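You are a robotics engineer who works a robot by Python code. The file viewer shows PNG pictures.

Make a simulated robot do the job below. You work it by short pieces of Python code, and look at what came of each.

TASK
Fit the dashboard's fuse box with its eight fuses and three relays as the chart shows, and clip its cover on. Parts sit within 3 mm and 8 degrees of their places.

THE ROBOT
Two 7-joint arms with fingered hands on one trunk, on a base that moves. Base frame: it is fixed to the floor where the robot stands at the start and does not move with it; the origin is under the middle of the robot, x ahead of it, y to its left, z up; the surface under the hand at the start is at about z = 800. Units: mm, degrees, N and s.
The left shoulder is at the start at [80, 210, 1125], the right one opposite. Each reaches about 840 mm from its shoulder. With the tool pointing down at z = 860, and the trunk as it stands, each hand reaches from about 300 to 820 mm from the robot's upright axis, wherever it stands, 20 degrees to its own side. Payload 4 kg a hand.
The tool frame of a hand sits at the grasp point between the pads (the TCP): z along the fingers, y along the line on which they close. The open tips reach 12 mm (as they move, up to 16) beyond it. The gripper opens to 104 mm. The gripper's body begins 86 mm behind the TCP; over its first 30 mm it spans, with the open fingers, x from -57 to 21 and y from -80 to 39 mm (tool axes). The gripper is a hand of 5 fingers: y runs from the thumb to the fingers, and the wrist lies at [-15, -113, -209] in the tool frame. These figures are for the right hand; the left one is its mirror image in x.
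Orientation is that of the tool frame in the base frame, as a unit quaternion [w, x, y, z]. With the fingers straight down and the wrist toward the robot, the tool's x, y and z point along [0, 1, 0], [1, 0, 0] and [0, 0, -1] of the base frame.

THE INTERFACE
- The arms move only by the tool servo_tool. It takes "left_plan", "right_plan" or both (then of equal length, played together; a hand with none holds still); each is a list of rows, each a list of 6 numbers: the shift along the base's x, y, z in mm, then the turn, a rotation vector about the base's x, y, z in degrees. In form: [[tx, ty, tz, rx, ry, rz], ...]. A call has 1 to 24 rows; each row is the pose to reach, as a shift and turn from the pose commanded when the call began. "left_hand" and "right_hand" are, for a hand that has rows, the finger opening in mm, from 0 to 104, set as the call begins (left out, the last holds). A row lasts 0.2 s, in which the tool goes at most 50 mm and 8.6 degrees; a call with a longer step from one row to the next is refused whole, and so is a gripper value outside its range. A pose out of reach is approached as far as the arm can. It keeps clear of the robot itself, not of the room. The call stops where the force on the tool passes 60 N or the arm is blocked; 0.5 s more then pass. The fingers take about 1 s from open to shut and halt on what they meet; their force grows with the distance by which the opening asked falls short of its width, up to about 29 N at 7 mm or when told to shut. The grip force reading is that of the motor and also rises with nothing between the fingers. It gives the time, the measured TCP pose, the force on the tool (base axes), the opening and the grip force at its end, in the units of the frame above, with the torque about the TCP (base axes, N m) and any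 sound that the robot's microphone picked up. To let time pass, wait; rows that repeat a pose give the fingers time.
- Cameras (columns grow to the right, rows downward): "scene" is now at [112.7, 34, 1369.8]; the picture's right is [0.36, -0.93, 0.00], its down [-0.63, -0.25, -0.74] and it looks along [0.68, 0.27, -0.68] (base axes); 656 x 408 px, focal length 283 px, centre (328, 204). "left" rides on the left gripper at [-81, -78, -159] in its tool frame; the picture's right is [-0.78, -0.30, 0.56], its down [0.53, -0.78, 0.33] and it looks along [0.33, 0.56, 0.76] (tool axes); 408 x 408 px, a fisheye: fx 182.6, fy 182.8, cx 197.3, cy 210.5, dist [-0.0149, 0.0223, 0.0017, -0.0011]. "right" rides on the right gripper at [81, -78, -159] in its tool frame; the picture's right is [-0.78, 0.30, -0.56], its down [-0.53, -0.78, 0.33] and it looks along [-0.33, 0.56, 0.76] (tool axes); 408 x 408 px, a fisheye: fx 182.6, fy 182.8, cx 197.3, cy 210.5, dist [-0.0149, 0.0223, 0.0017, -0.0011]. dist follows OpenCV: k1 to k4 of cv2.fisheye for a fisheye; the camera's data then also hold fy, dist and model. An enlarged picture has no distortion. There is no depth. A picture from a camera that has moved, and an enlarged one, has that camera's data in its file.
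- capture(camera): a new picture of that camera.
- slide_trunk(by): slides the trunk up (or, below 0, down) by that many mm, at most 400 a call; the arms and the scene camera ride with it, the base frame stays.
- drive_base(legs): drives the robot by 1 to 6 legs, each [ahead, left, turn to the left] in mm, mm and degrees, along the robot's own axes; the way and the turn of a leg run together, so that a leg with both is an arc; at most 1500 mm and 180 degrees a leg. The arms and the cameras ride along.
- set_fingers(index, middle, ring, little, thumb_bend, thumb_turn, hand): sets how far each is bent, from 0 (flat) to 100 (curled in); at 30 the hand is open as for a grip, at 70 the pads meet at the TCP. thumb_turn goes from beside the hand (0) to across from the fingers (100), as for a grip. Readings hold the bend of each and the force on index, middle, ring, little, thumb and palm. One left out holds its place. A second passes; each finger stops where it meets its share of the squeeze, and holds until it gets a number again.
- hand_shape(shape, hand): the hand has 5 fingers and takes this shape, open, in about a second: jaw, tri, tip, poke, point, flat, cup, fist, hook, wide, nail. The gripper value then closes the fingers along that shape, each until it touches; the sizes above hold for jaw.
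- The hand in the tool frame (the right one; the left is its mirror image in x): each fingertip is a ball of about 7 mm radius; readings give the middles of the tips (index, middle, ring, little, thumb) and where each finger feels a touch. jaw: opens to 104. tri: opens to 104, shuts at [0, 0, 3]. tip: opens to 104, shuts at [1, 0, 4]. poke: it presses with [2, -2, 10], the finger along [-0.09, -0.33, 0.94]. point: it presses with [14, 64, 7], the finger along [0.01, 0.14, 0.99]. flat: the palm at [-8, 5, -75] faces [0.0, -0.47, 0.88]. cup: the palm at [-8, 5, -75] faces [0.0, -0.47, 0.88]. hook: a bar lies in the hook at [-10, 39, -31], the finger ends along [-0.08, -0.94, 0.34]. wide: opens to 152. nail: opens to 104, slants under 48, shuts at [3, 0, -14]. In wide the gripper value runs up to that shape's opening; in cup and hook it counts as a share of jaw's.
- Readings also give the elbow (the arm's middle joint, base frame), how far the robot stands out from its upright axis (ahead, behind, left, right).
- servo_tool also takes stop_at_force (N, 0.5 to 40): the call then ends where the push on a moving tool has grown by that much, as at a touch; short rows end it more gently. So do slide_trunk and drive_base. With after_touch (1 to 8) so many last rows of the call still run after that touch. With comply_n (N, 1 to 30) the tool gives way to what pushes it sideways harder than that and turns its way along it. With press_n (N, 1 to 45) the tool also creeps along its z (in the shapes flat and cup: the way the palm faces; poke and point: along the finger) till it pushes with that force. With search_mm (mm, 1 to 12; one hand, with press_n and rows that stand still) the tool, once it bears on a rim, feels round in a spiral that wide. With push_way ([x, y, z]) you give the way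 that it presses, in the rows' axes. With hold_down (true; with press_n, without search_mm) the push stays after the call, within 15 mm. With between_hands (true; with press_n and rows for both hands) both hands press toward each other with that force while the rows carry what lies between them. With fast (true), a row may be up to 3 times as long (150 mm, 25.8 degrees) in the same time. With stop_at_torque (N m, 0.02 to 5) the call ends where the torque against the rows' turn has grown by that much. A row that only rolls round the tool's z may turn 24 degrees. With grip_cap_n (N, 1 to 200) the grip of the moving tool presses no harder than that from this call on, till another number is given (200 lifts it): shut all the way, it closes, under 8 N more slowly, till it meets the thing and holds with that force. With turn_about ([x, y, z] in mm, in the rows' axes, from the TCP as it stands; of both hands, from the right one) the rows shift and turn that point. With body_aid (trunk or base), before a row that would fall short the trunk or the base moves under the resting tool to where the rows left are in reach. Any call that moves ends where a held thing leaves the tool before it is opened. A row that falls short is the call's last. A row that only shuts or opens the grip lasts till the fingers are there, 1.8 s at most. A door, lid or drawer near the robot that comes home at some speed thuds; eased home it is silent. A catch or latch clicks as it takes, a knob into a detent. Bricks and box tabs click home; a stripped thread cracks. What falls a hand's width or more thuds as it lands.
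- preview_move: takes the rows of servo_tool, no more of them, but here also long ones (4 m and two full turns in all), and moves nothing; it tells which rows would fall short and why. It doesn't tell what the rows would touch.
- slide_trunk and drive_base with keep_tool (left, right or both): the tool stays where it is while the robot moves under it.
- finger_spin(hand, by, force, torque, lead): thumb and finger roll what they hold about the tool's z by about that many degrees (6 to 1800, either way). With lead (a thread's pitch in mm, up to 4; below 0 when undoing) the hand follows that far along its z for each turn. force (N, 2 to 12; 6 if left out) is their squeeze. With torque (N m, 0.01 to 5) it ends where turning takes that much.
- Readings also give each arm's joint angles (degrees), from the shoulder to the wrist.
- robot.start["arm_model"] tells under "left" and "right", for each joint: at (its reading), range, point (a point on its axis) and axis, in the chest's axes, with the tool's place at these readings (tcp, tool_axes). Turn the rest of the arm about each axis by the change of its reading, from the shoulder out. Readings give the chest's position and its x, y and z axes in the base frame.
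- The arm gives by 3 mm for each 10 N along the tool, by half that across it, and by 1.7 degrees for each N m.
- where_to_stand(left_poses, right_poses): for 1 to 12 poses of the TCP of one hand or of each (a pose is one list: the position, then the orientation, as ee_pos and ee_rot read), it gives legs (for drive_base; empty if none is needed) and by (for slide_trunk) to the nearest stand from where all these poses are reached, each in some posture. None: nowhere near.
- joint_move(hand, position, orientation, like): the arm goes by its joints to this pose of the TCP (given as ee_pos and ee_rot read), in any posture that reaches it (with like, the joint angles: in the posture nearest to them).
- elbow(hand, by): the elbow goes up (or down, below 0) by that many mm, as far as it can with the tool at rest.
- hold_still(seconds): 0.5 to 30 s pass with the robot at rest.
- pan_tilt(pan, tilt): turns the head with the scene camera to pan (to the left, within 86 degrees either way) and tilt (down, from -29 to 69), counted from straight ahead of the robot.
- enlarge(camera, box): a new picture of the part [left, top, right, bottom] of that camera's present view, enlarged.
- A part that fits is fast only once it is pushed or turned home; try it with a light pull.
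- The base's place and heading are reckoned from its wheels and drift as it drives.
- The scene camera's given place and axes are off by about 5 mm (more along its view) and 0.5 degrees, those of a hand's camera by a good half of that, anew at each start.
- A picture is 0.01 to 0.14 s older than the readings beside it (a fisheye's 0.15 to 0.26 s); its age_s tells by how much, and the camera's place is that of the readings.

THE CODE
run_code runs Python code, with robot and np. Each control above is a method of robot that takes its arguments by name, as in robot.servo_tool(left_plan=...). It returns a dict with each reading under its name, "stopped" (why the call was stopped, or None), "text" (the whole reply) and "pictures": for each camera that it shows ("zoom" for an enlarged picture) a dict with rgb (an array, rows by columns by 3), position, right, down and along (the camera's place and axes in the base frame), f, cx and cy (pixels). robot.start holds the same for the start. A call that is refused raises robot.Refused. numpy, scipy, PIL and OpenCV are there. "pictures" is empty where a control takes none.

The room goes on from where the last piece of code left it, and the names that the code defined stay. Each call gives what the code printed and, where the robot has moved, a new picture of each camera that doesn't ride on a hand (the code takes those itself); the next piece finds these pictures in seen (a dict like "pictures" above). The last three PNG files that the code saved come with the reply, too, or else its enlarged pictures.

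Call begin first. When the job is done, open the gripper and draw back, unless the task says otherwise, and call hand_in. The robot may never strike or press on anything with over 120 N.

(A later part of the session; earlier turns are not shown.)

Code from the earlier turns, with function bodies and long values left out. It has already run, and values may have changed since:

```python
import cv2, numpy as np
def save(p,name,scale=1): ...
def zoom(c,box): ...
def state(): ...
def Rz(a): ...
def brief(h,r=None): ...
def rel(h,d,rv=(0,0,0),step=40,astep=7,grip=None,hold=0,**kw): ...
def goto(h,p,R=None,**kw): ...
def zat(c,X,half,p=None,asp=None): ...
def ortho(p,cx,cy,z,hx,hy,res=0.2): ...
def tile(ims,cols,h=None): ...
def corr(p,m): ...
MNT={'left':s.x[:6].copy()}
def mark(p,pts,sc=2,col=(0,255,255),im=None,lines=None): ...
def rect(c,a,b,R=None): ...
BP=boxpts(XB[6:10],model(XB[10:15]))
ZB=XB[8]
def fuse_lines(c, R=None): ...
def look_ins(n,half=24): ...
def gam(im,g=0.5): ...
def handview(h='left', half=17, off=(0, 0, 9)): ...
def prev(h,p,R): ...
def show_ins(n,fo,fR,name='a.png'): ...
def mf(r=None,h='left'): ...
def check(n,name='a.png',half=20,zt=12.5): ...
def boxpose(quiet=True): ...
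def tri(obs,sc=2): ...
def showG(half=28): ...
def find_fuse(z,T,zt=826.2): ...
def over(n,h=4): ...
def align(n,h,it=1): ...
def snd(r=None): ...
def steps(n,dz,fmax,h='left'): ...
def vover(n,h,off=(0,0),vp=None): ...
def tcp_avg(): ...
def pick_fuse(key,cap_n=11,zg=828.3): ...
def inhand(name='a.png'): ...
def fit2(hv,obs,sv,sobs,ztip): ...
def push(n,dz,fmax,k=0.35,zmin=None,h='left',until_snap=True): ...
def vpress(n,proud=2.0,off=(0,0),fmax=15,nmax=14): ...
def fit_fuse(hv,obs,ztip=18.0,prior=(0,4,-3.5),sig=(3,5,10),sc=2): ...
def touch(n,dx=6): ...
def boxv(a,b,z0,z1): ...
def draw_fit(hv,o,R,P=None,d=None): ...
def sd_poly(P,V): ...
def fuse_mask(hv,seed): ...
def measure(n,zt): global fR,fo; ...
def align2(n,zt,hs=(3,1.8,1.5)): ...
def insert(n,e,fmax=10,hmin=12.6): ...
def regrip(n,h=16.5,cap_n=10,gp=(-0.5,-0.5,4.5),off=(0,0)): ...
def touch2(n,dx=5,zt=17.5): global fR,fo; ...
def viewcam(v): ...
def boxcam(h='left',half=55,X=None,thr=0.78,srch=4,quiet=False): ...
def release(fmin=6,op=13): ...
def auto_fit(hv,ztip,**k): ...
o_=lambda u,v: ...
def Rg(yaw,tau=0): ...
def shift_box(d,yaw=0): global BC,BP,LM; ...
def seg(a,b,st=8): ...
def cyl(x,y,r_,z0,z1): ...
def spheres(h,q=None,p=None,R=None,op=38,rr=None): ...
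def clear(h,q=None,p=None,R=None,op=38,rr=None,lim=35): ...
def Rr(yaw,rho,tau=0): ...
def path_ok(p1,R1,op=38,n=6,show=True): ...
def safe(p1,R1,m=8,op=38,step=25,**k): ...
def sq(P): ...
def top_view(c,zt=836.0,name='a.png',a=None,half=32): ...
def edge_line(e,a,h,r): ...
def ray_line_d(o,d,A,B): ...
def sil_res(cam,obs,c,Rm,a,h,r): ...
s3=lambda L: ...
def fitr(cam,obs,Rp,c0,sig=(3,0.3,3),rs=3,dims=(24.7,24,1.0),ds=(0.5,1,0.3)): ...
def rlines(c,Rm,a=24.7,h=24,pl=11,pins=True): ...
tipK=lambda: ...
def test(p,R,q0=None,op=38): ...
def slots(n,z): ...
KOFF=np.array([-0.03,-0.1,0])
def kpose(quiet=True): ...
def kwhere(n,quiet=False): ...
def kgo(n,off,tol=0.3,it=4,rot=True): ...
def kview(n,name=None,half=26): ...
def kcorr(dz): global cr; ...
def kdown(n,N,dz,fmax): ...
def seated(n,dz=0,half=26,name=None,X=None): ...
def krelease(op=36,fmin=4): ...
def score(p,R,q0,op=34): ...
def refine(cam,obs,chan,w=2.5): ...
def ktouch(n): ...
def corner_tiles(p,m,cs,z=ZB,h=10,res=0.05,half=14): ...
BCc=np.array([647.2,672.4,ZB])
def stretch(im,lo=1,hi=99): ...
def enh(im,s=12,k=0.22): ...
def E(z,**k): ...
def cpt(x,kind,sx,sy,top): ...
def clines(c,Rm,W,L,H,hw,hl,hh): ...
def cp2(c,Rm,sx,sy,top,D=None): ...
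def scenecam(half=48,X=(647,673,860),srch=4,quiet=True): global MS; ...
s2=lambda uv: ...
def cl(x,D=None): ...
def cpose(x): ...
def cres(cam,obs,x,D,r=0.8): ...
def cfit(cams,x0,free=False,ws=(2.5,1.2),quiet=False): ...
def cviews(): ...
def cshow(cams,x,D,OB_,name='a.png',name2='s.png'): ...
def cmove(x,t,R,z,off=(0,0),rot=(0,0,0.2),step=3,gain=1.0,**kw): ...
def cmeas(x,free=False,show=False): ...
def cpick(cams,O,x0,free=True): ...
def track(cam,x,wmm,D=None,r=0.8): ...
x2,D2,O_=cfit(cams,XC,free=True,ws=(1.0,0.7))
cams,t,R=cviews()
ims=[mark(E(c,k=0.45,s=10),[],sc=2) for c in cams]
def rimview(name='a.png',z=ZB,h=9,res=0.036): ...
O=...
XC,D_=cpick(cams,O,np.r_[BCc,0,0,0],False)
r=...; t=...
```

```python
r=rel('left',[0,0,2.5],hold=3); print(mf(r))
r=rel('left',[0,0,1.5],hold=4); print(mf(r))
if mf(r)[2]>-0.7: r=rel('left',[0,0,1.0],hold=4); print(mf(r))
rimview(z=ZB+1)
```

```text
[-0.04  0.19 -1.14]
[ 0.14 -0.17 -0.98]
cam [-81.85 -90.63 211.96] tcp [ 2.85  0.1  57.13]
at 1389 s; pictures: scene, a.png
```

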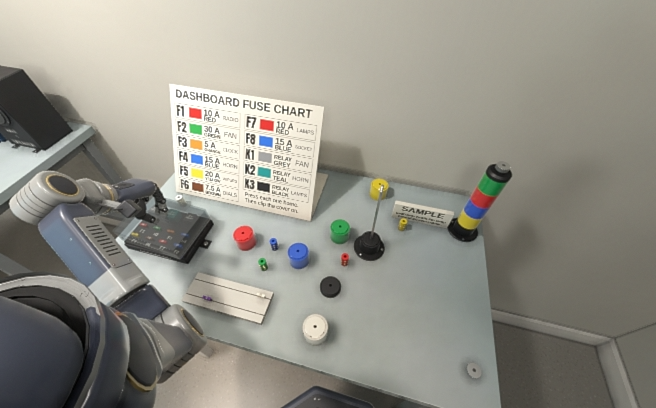

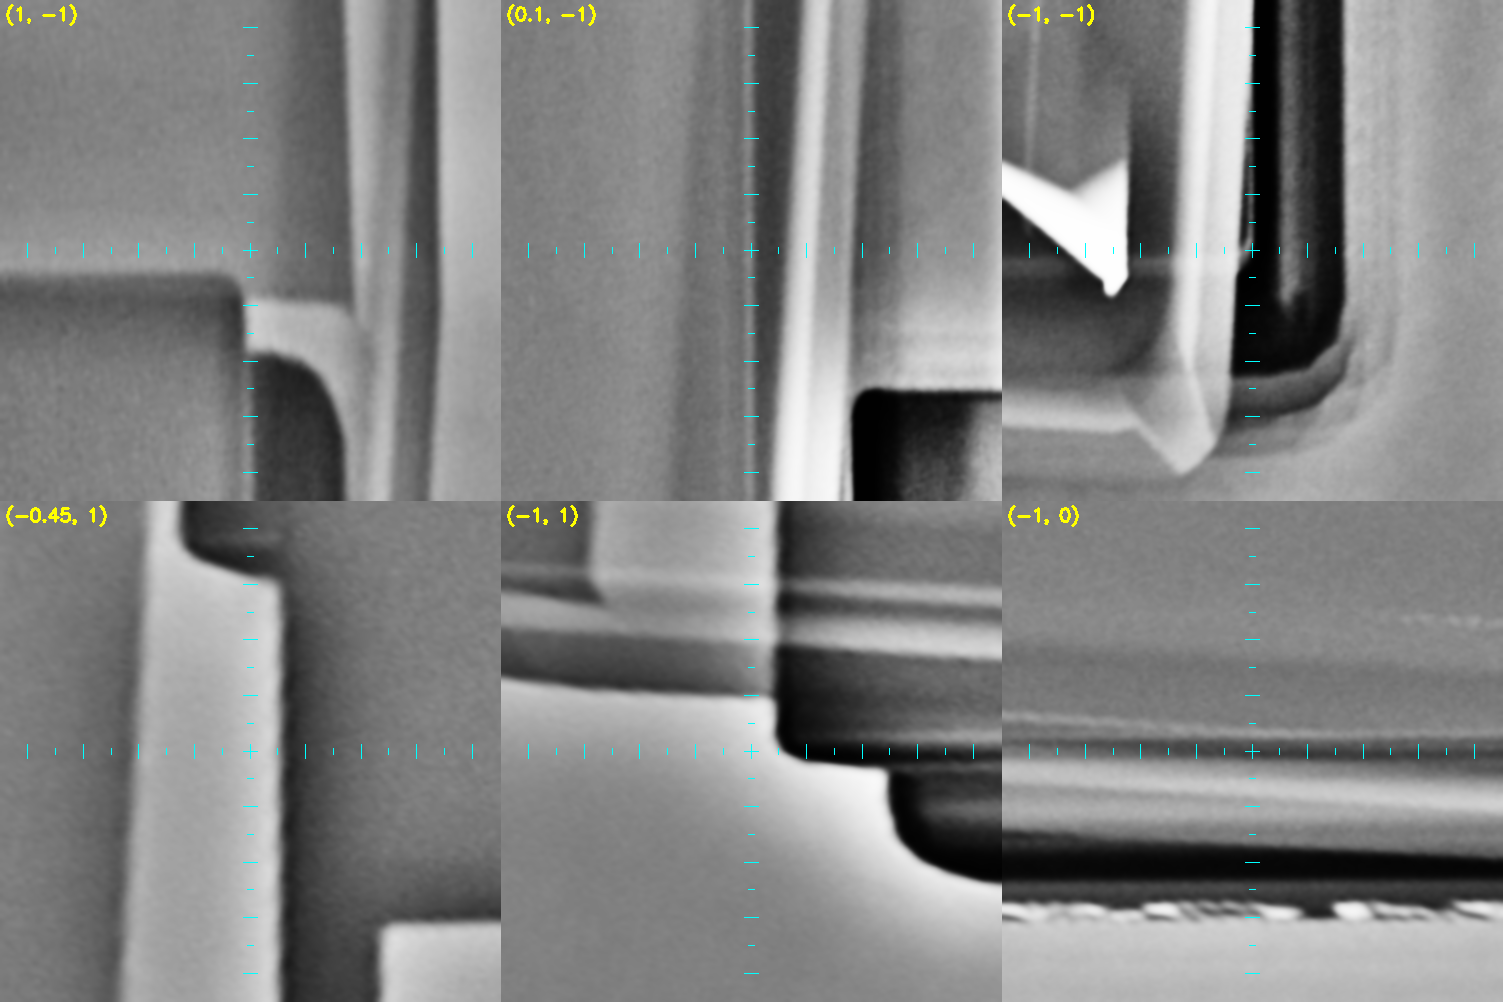

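```python
r=rel('left',[0,0,0.5],(0,0,3.3),astep=0.7,hold=5); print(mf(r),r['left_finger forces'])
rimview(z=ZB+1.5)
```

```text
[-0.05  0.07 -1.07] [4.1, 1.6, 0.0, 0.0, 5.7, 0.0]
cam [-76.81 -94.86 212.8 ] tcp [ 2.18  0.19 57.54]
at 1392 s; pictures: scene, a.png
```

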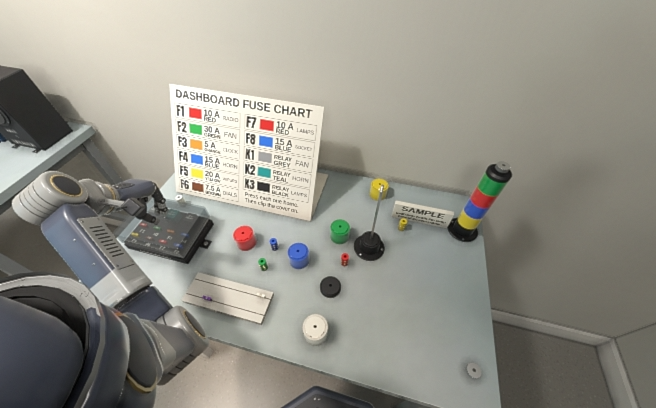

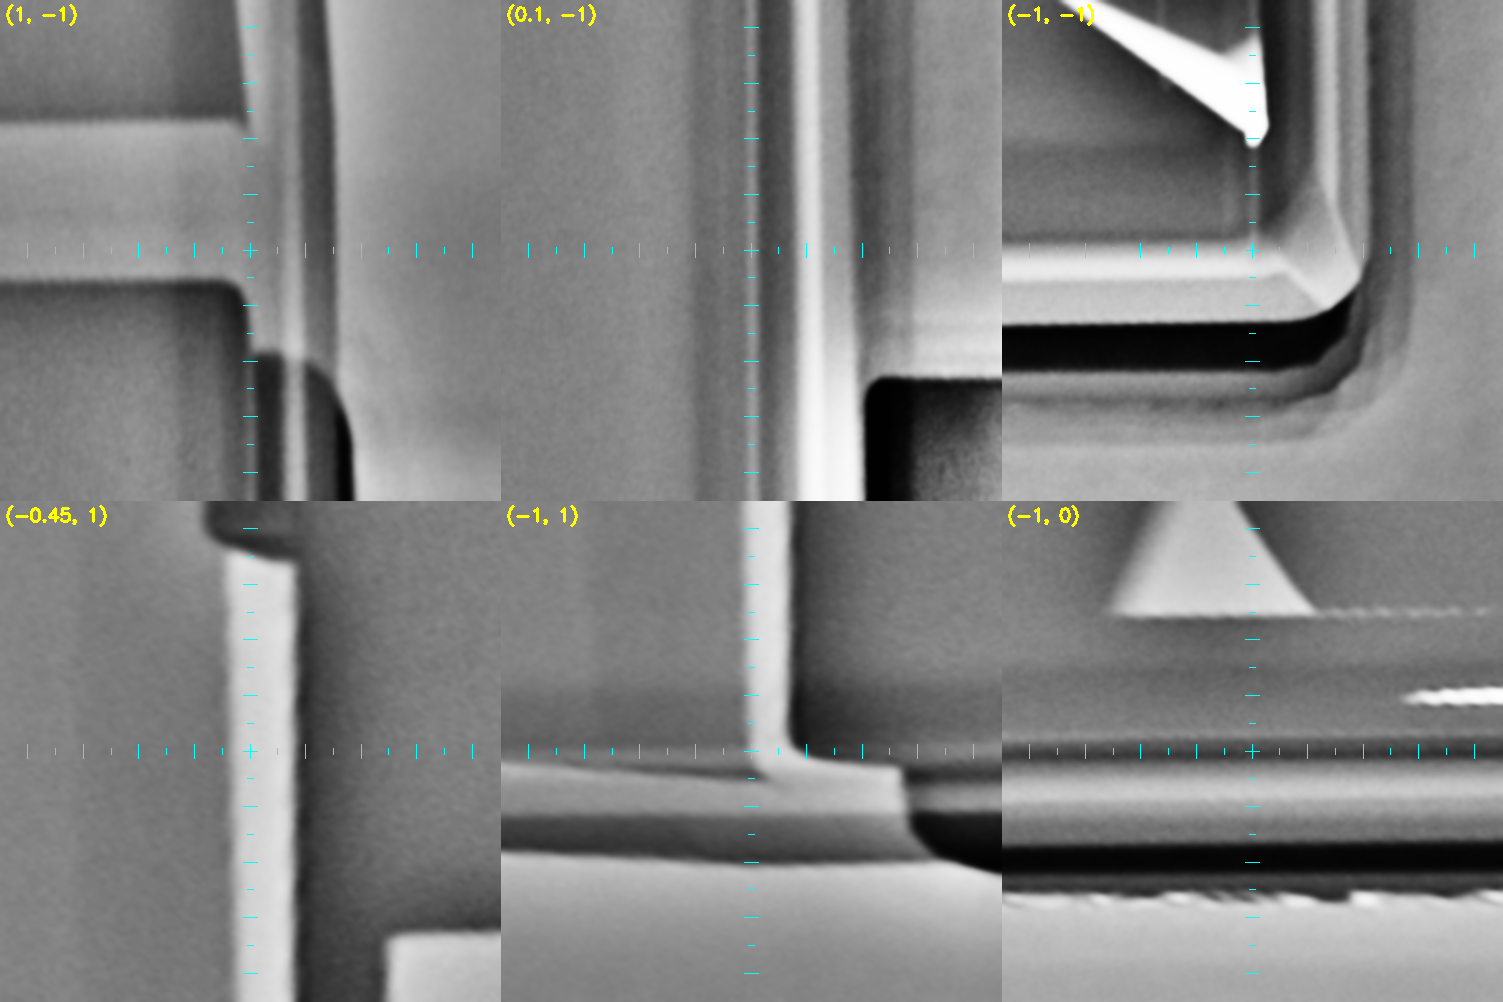

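```python
r=rel('left',[-0.7,-0.4,0],(0,0,-0.4),hold=2)
r=rel('left',[0,0,-12],step=1.0,hold=2,stop_at_force=2.5); print(mf(),snd(r)[:1],r['left_finger forces'])
rimview()
```

```text
[1.57 0.52 0.89] ["stopped in row 14 (left hand): the force on the tool changed by as much as was asked; the commanded pose now lies on the row's line, as far along as the tool got"] [4.2, 2.2, 0.0, 0.1, 5.7, 0.0]
cam [-77.36 -95.48 202.12] tcp [ 1.71 -0.52 46.84]
at 1396 s; pictures: scene, a.png
```

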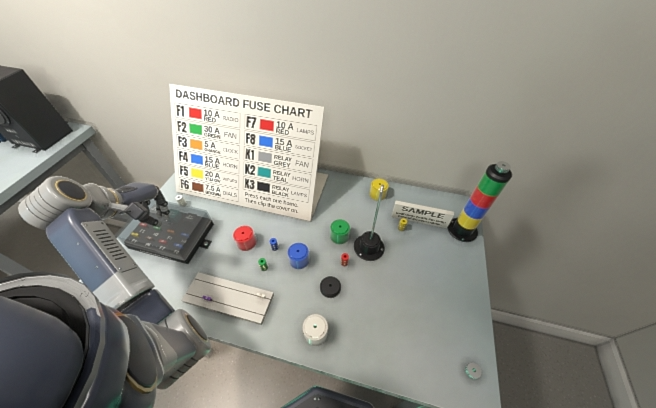

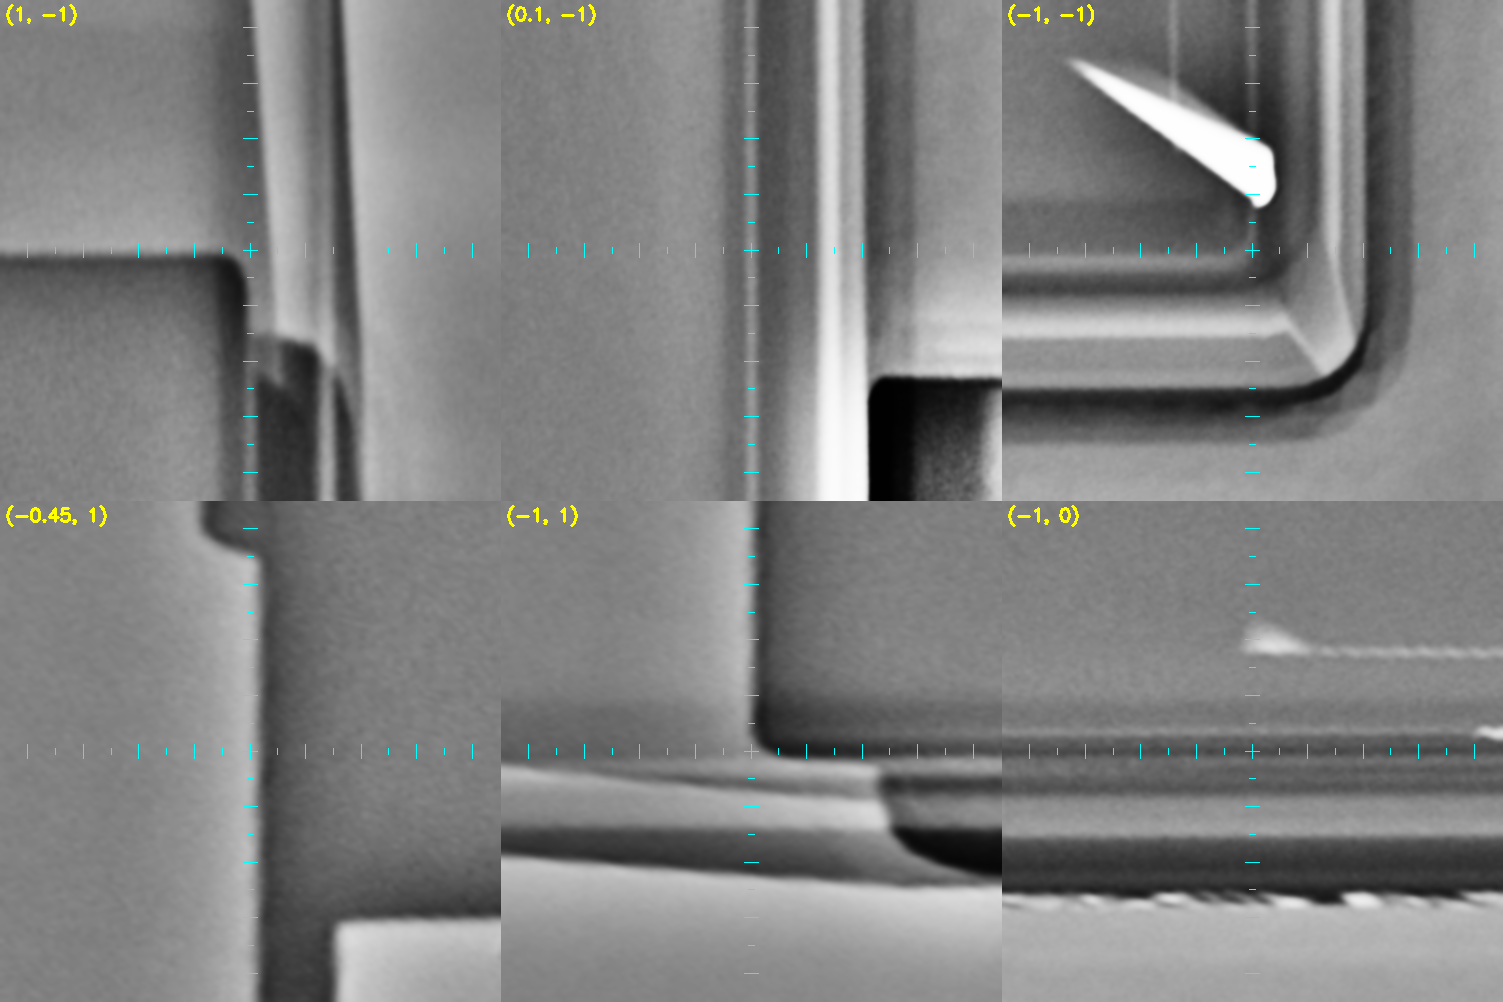

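```python
def cpush(N,dz,fmax):
    for i in range(N):
        r=rel('left',[0,0,-dz],hold=3); f=mf(r); s_=snd(r); t,R,p,m=kpose(); print(i,f,t-BCc,r['left_finger forces'],[r['left_fingertips'][k] for k in (0,1,4)],s_)
        if s_: return True
        if f[2]>fmax: break
    return False
sA=scenecam(22,(600,610,826)); 
ok=cpush(14,1.0,14)
sB=scenecam(22,(600,610,826))
ims=[]
for c in (sA,sB):
    c_=dict(c); c_['rgb']=gam(c['rgb'],0.65); ims.append(mark(c_,[],sc=2))
save(tile(ims,1),'s.png')
```

```text
0 [ 1.07 -0.41  0.12] [ 1.71 -0.25 46.62] [4.3, 2.3, 0.0, 0.1, 5.6, 0.1] [[-9.1, 5.8, 4.1], [8.8, 8.8, 4.0], [0.3, -13.7, 2.6]] []
1 [ 2.53 -0.55  0.88] [ 1.17 -0.27 46.68] [4.9, 2.7, 0.1, 0.1, 5.1, 0.0] [[-9.0, 7.8, 3.3], [8.6, 8.9, 4.7], [-1.1, -12.6, 3.1]] []
2 [ 1.8  -1.26  2.48] [ 1.25 -0.17 46.44] [4.8, 2.7, 0.2, 0.0, 5.5, 0.0] [[-9.0, 7.8, 3.3], [8.6, 8.9, 4.7], [-1.1, -12.6, 3.1]] []
3 [4.27 0.44 4.63] [ 1.7   0.09 45.81] [5.8, 3.6, 0.0, 0.0, 5.2, 0.1] [[-9.0, 7.8, 3.3], [9.7, 8.7, 4.3], [-0.4, -12.9, 2.9]] ['heard: snap']
at 1402 s; pictures: scene, s.png
```

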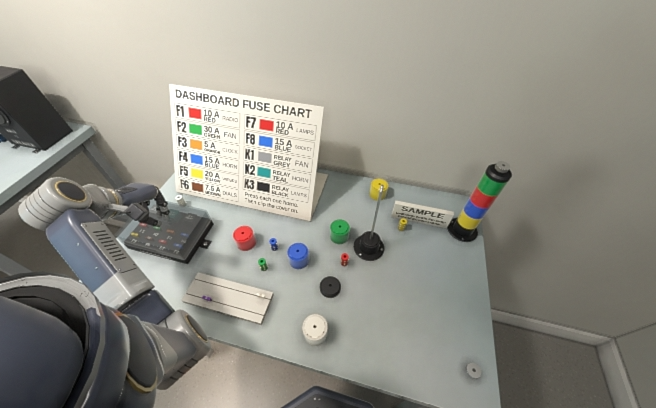

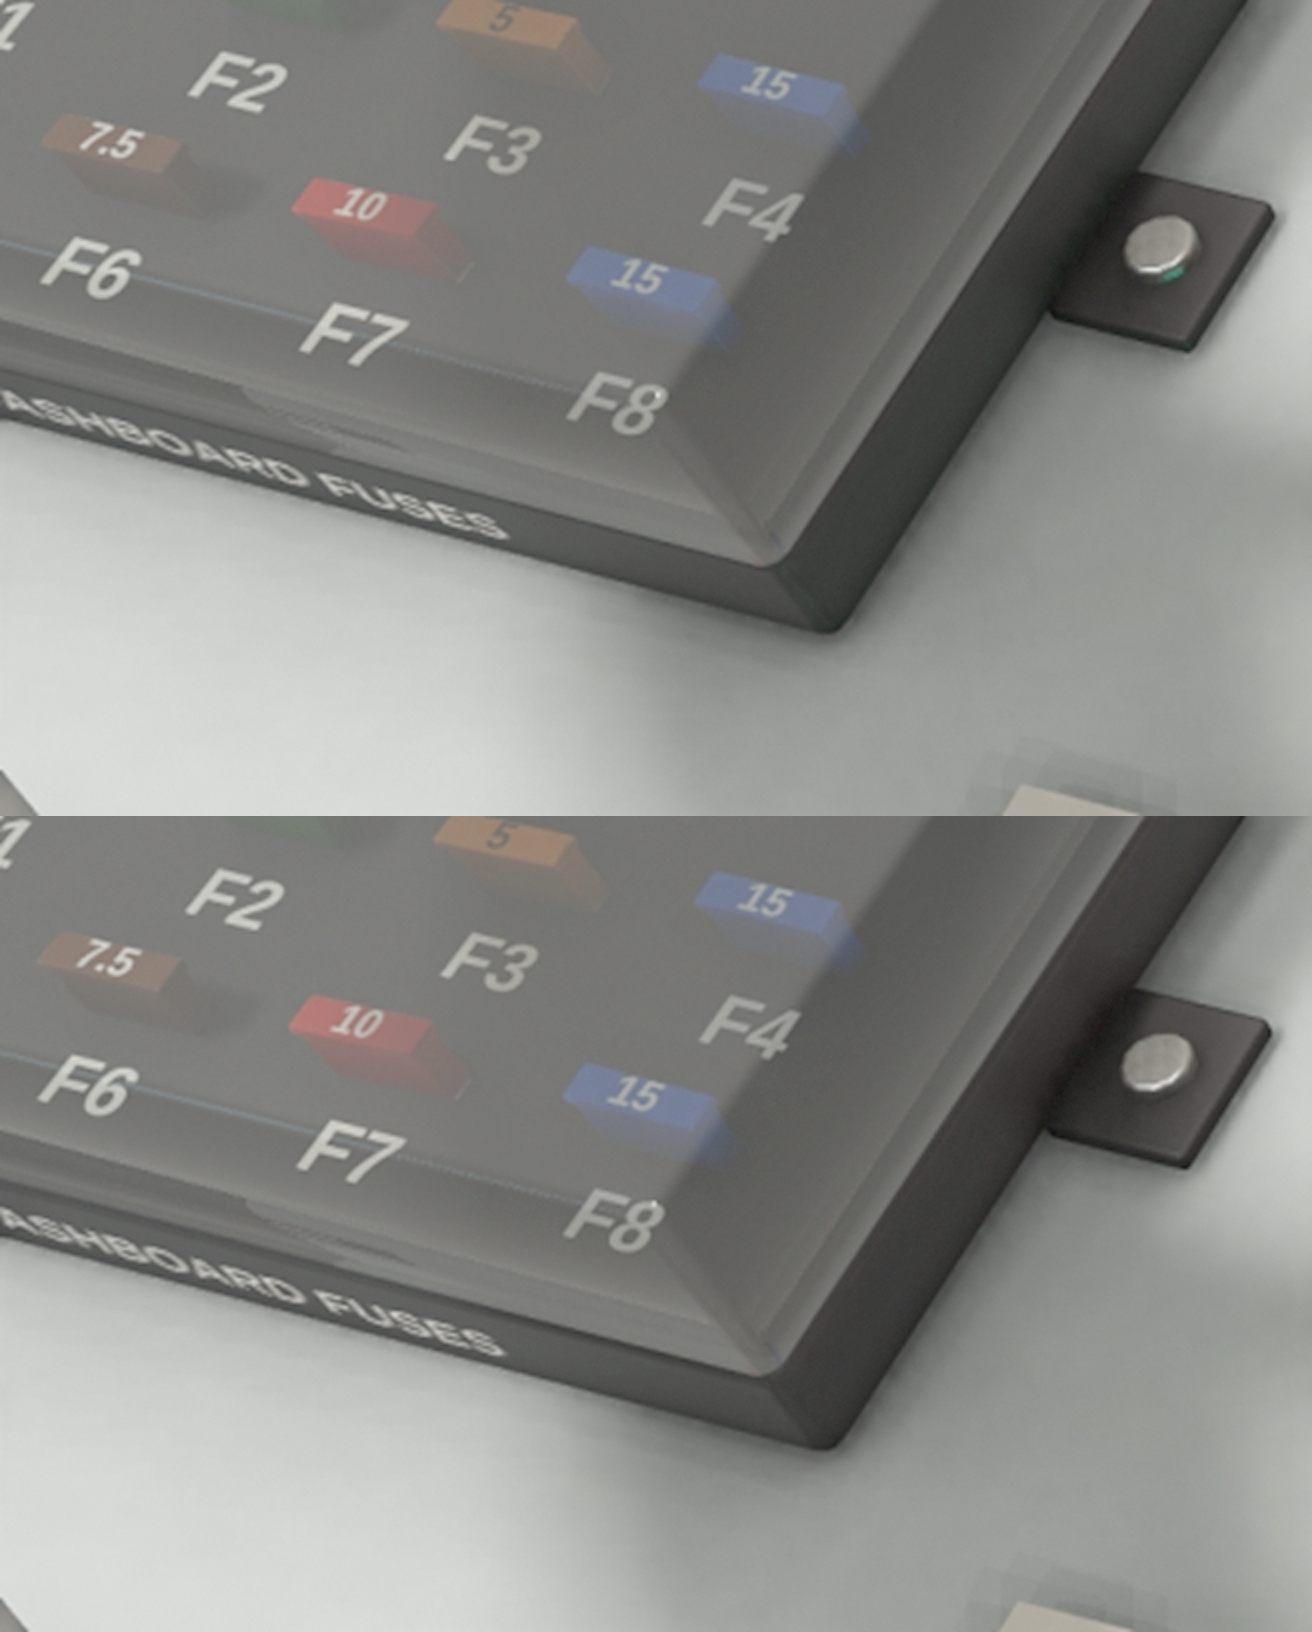

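```python
r=rel('left',[1.5,0,0],hold=3); print(mf(r))
cpush(8,1.0,11)
for i in range(14):
    f=mf()[2]
    r=rel('left',[0,0,1.8 if f>3 else 0.7],hold=3); f=mf(r); t,R,p,m=kpose(); print('up',f,t-BCc,r['left_finger forces'],snd(r))
    if f[2]<-2.6 or t[2]-ZB>49.5: break
sC=scenecam(22,(600,610,826)); c_=dict(sC); c_['rgb']=gam(c_['rgb'],0.65); save(mark(c_,[],sc=2),'s.png')
```

```text
[2.13 0.66 4.2 ]
0 [1.13 0.7  6.27] [ 2.29 -0.06 45.67] [4.8, 2.7, 0.0, 0.0, 7.4, 0.0] [[-9.3, 6.5, 3.0], [9.7, 8.7, 4.3], [-0.4, -12.9, 2.9]] []
1 [-0.58  0.42  8.32] [ 2.82 -0.06 45.65] [4.3, 2.4, 0.0, 0.1, 10.4, 0.0] [[-9.3, 6.5, 3.0], [9.1, 8.4, 4.3], [-0.6, -14.6, 2.6]] []
2 [-0.41  0.19  8.1 ] [ 2.83 -0.07 45.64] [4.3, 2.3, 0.0, 0.0, 10.4, 0.1] [[-9.3, 6.5, 3.0], [9.1, 8.4, 4.3], [-0.6, -14.6, 2.6]] []
3 [0.06 0.94 9.55] [ 2.67  0.04 45.61] [4.7, 2.4, 0.1, 0.1, 11.5, 0.1] [[-9.3, 6.5, 3.0], [8.4, 8.6, 4.5], [-0.6, -14.6, 2.6]] []
4 [ 0.36  0.9  11.25] [ 2.63  0.07 45.59] [5.0, 2.5, 0.0, 0.1, 13.0, 0.1] [[-9.3, 6.5, 3.0], [8.4, 8.6, 4.5], [-0.5, -13.0, 2.9]] []
up [0.48 0.47 9.55] [ 2.64  0.1  45.57] [4.8, 2.4, 0.0, 0.0, 11.6, 0.0] []
up [0.28 0.61 6.72] [ 2.65  0.16 45.63] [4.7, 2.4, 0.0, 0.0, 8.8, 0.0] []
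up [0.71 0.46 4.76] [ 2.64  0.15 45.73] [4.8, 2.4, 0.0, 0.1, 7.3, 0.0] []
up [1.12 1.06 1.91] [ 2.66  0.08 45.97] [4.5, 2.2, 0.1, 0.0, 5.4, 0.0] []
up [ 0.96  1.44 -0.14] [ 2.74  0.08 46.3 ] [4.0, 2.0, 0.0, 0.0, 5.4, 0.1] []
up [ 0.53  0.94 -0.93] [ 2.84  0.08 46.36] [3.5, 2.4, 0.1, 0.0, 5.3, 0.1] []
up [ 0.3   0.83 -2.61] [ 2.9   0.14 46.77] [3.3, 2.1, 0.1, 0.0, 5.1, 0.0] []
at 1420 s; pictures: scene, s.png
```

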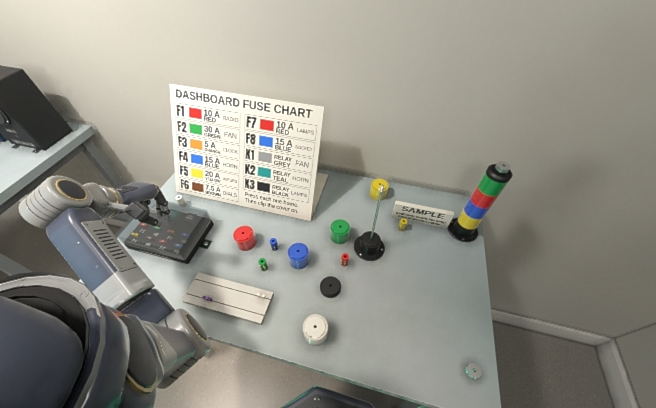

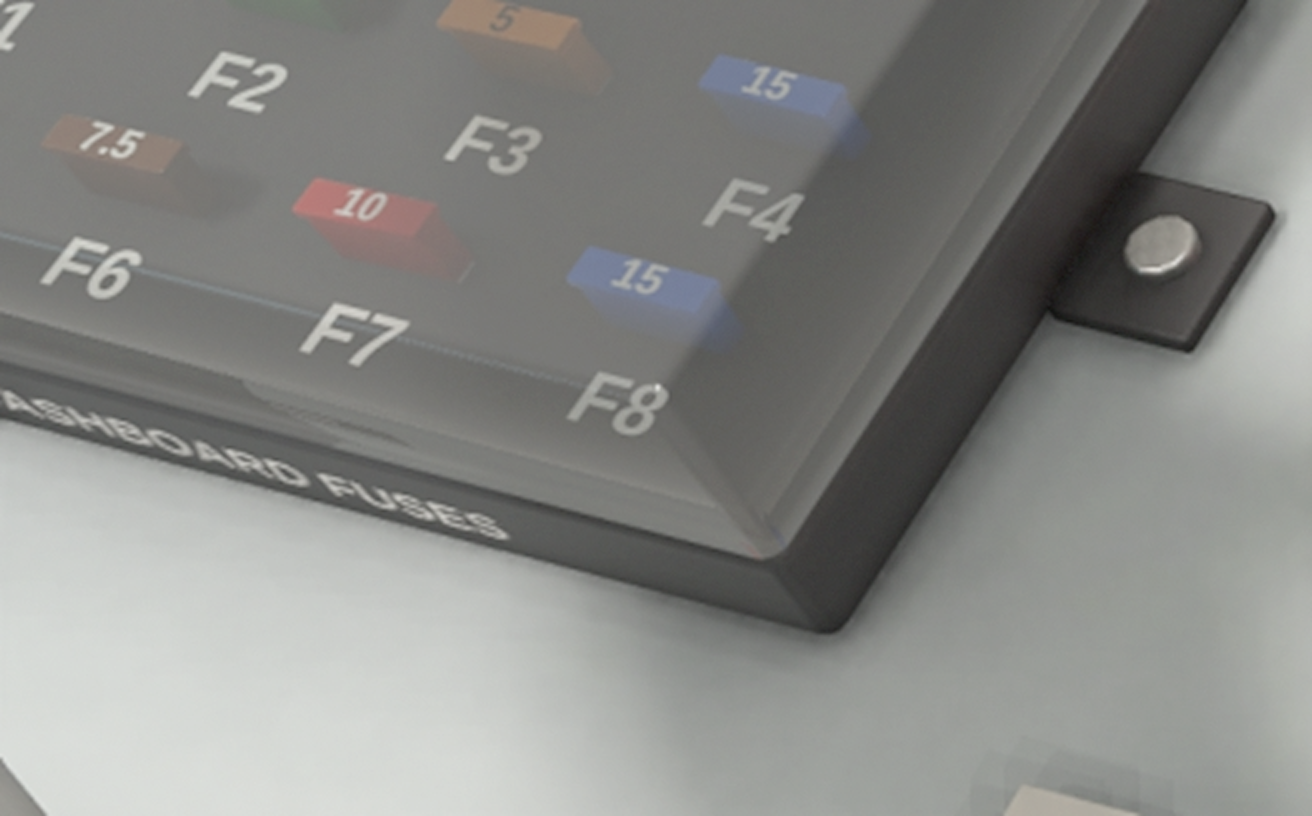

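```python
r=rel('left',[0,0,-1.5],hold=3); print(mf(r))
r=rel('left',[0,0,0.5],grip=34,hold=8); print(mf(r),snd(r),r['left_finger forces'])
r=rel('left',[0,0,45],step=6,hold=2); print(mf(r),snd(r))
t,R,p,m=kpose(False)
L=[]
for n in BP:
    if n[0]=='F': L+=rect(BP[n]+[0,0,12.3],5.2,19.1)
    else: L+=rect(BP[n]+KOFF+[0,0,24],25.2,25.2)
zb=corr(corr(zat('left',[640,660,845],78,p),MNT['left']),m); z_=dict(zb); z_['rgb']=gam(z_['rgb'],0.75); save(mark(z_,[],sc=3,lines=L),'a.png')
safe([600,720,1010],Rr(0,0,15),op=34,m=15)
sc=scenecam(36,(647,673,842),quiet=False); XF=np.r_[BCc+[0,0,-8.3],0,0,0.2]
s_=dict(sc); s_['rgb']=gam(sc['rgb'],0.8); save(mark(s_,[],sc=2,lines=cl(XF)[:12]+L),'s.png'); save(mark(s_,[],sc=2),'s2.png')
cfit([sc],XF,ws=(1.0,0.7));
```

```text
[-0.03  0.45 -0.06]
[-0.23 -0.12  0.85] [] [0.1, 0.1, 0.0, 0.0, 0.2, 0.1]
[ 0.47 -0.54 -0.06] []
feat ['LF1', 'LF2', 'LF3', 'LF4', 'LF5', 'LF6', 'LF7', 'LF8', 'LdF1', 'LdF2', 'LdF3', 'LdF4', 'LdF5', 'LdF7', 'LdF8'] corr [ 0.68  0.53 -0.05 -0.04 -0.08 -0.14] res 0.12
  path []
left pos [ 596.4  719.5 1011.6] rot [  0.16 -15.11   0.  ] F [ 0.   0.  -0.2] w 33.4 gf 0.1 stop None
  now [] [412.0, 526.4, 965.3] []
scene feat ['LF1', 'LF2', 'LF3', 'LF4', 'LF5', 'LF6', 'LF7', 'LF8'] [ 0.84 -1.68 -0.01  0.03 -0.15 -0.32] [ 0.01  0.04 -0.   -0.02  0.02 -0.02 -0.01 -0.01  0.   -0.01 -0.01 -0.02
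  0.01 -0.02 -0.02  0.06]
cover [-1.13 -2.79 -4.74] [ 0.08 -0.07  0.2 ] D [126.  174.8  41. ] n 52 inl 44 sd [0.18 0.3  0.33 0.08 0.11 0.05]
at 1428 s; pictures: scene, a.png, s.png, s2.png
```

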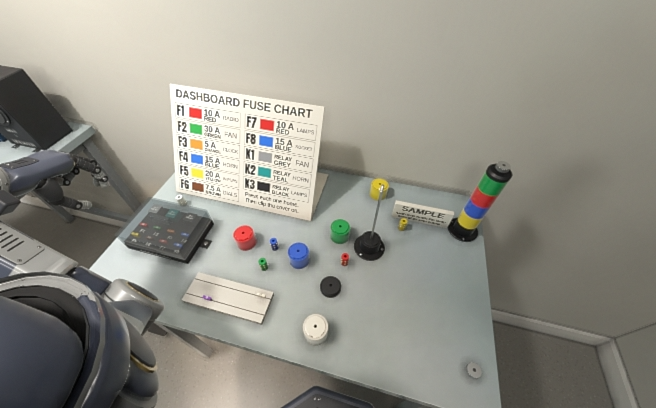

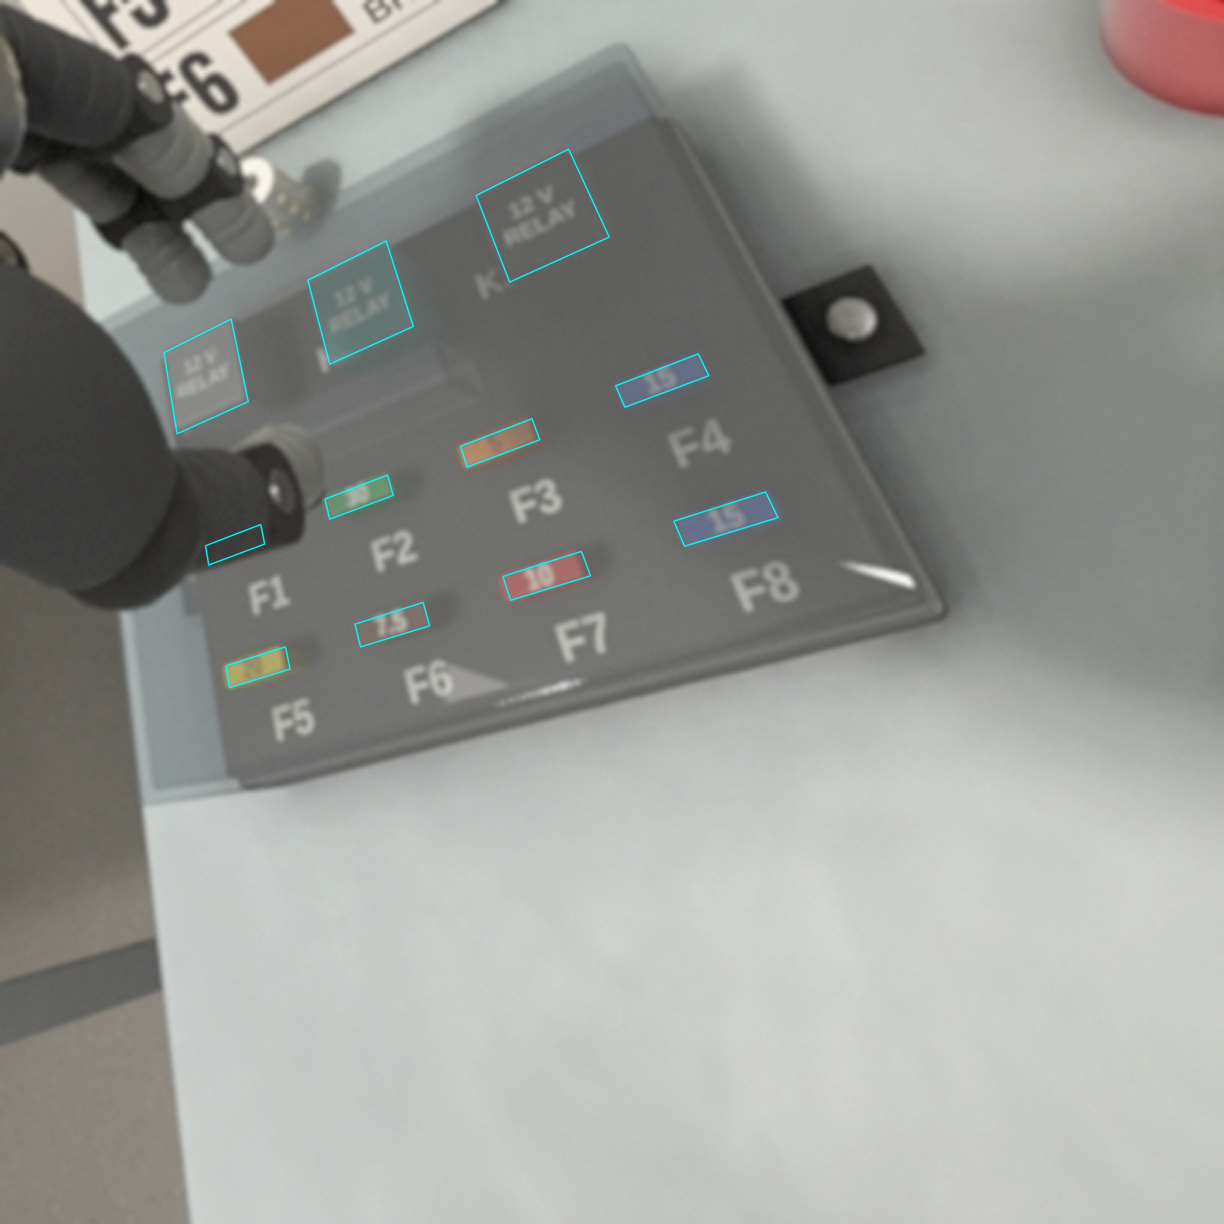

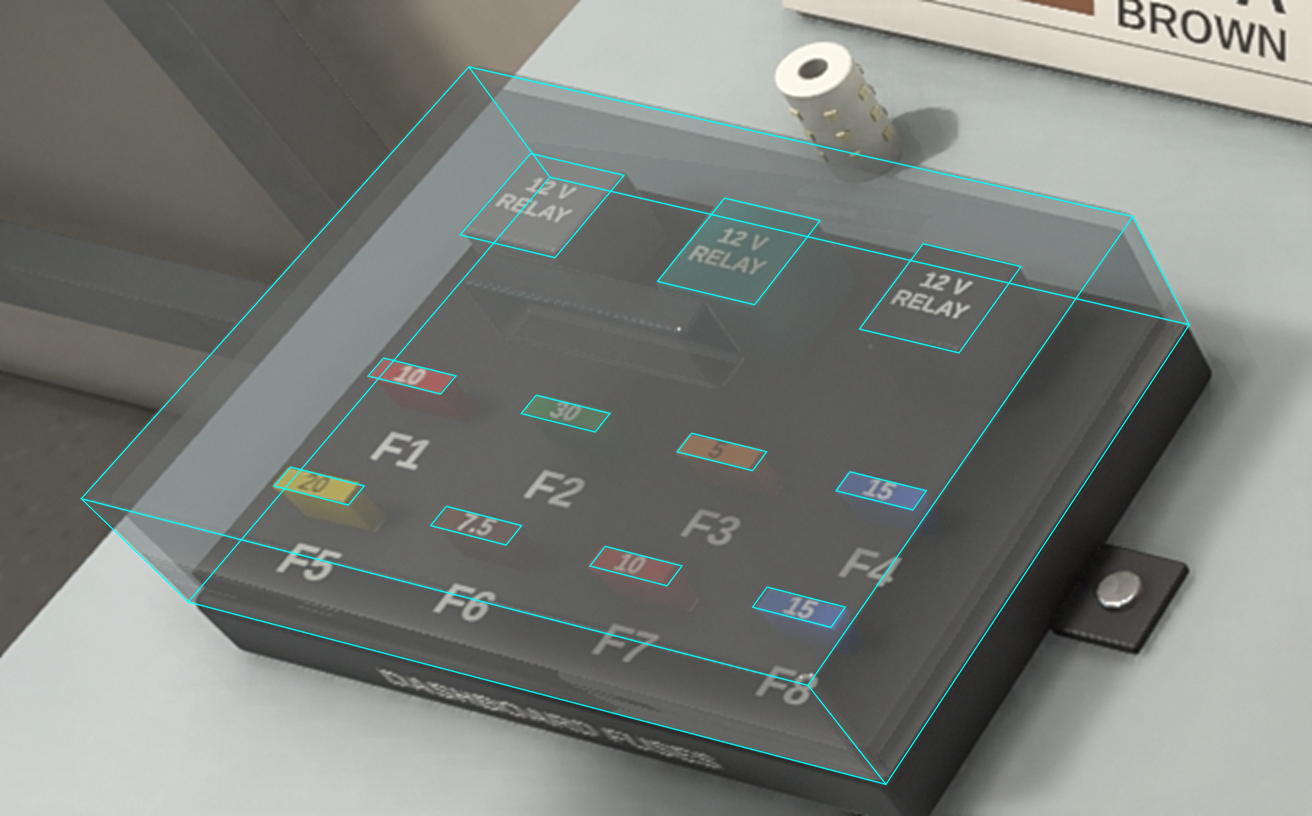

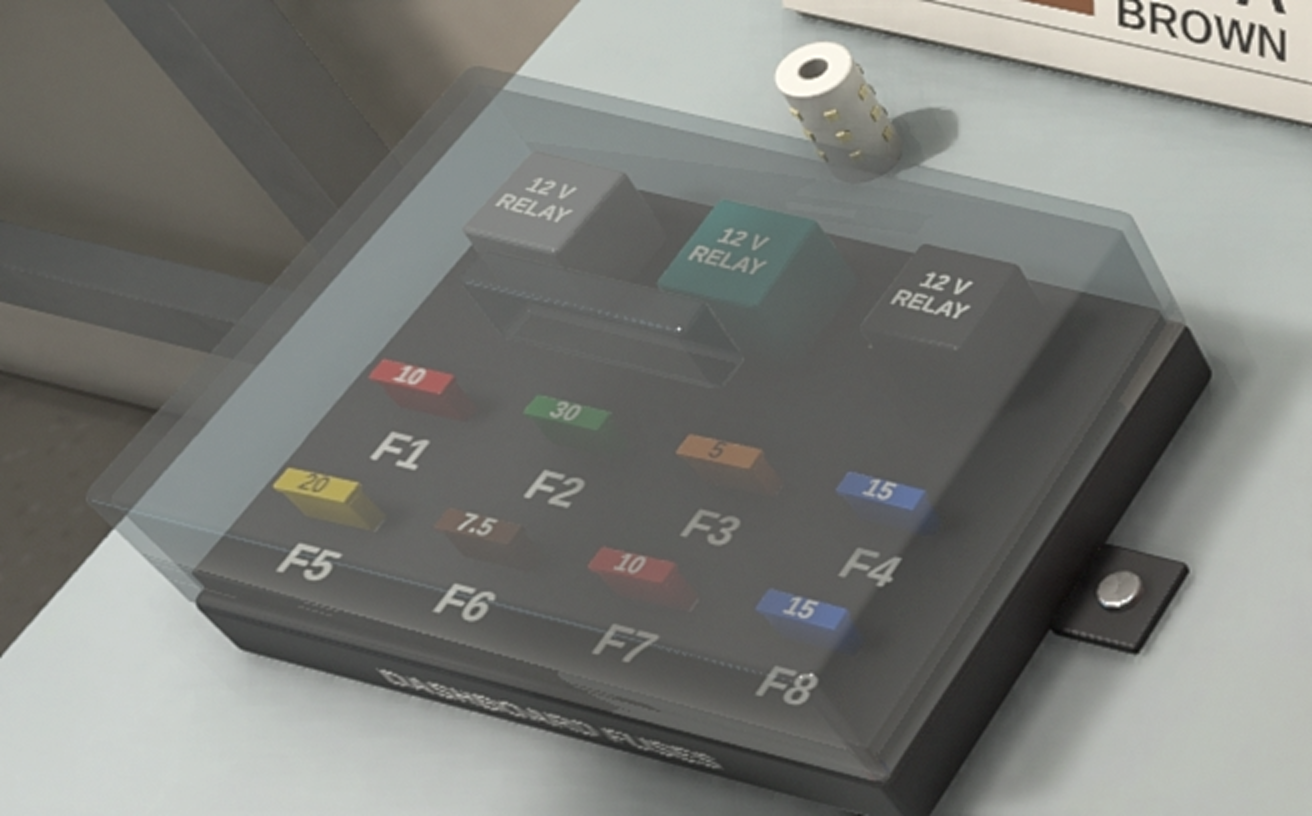

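```python
r=goto('left',[560,720,1050],Rr(0,0,25),step=15,grip=104,hold=4,grip_cap_n=200); brief('left'); print(snd(r),r['left_elbow'])
state(); z=zoom('scene',[150,75,340,225]); save(mark(z,[],sc=2),'a.png')
z=zoom('scene',[90,140,520,408]); save(mark(z,[],sc=2),'b.png')
s0=robot.start['pictures']['scene']; save(cv2.resize(s0['rgb'],None,fx=2,fy=2,interpolation=cv2.INTER_CUBIC),'c.png')
```

```text
left pos [ 563.   721.2 1047.5] rot [ -0.16 -24.83  -0.08] F [-0.2 -0.7 -0.2] w 100.8 gf 0.2 stop None
[] [364.9, 541.2, 962.5]
at 1430 s; pictures: scene, a.png, b.png, c.png
```

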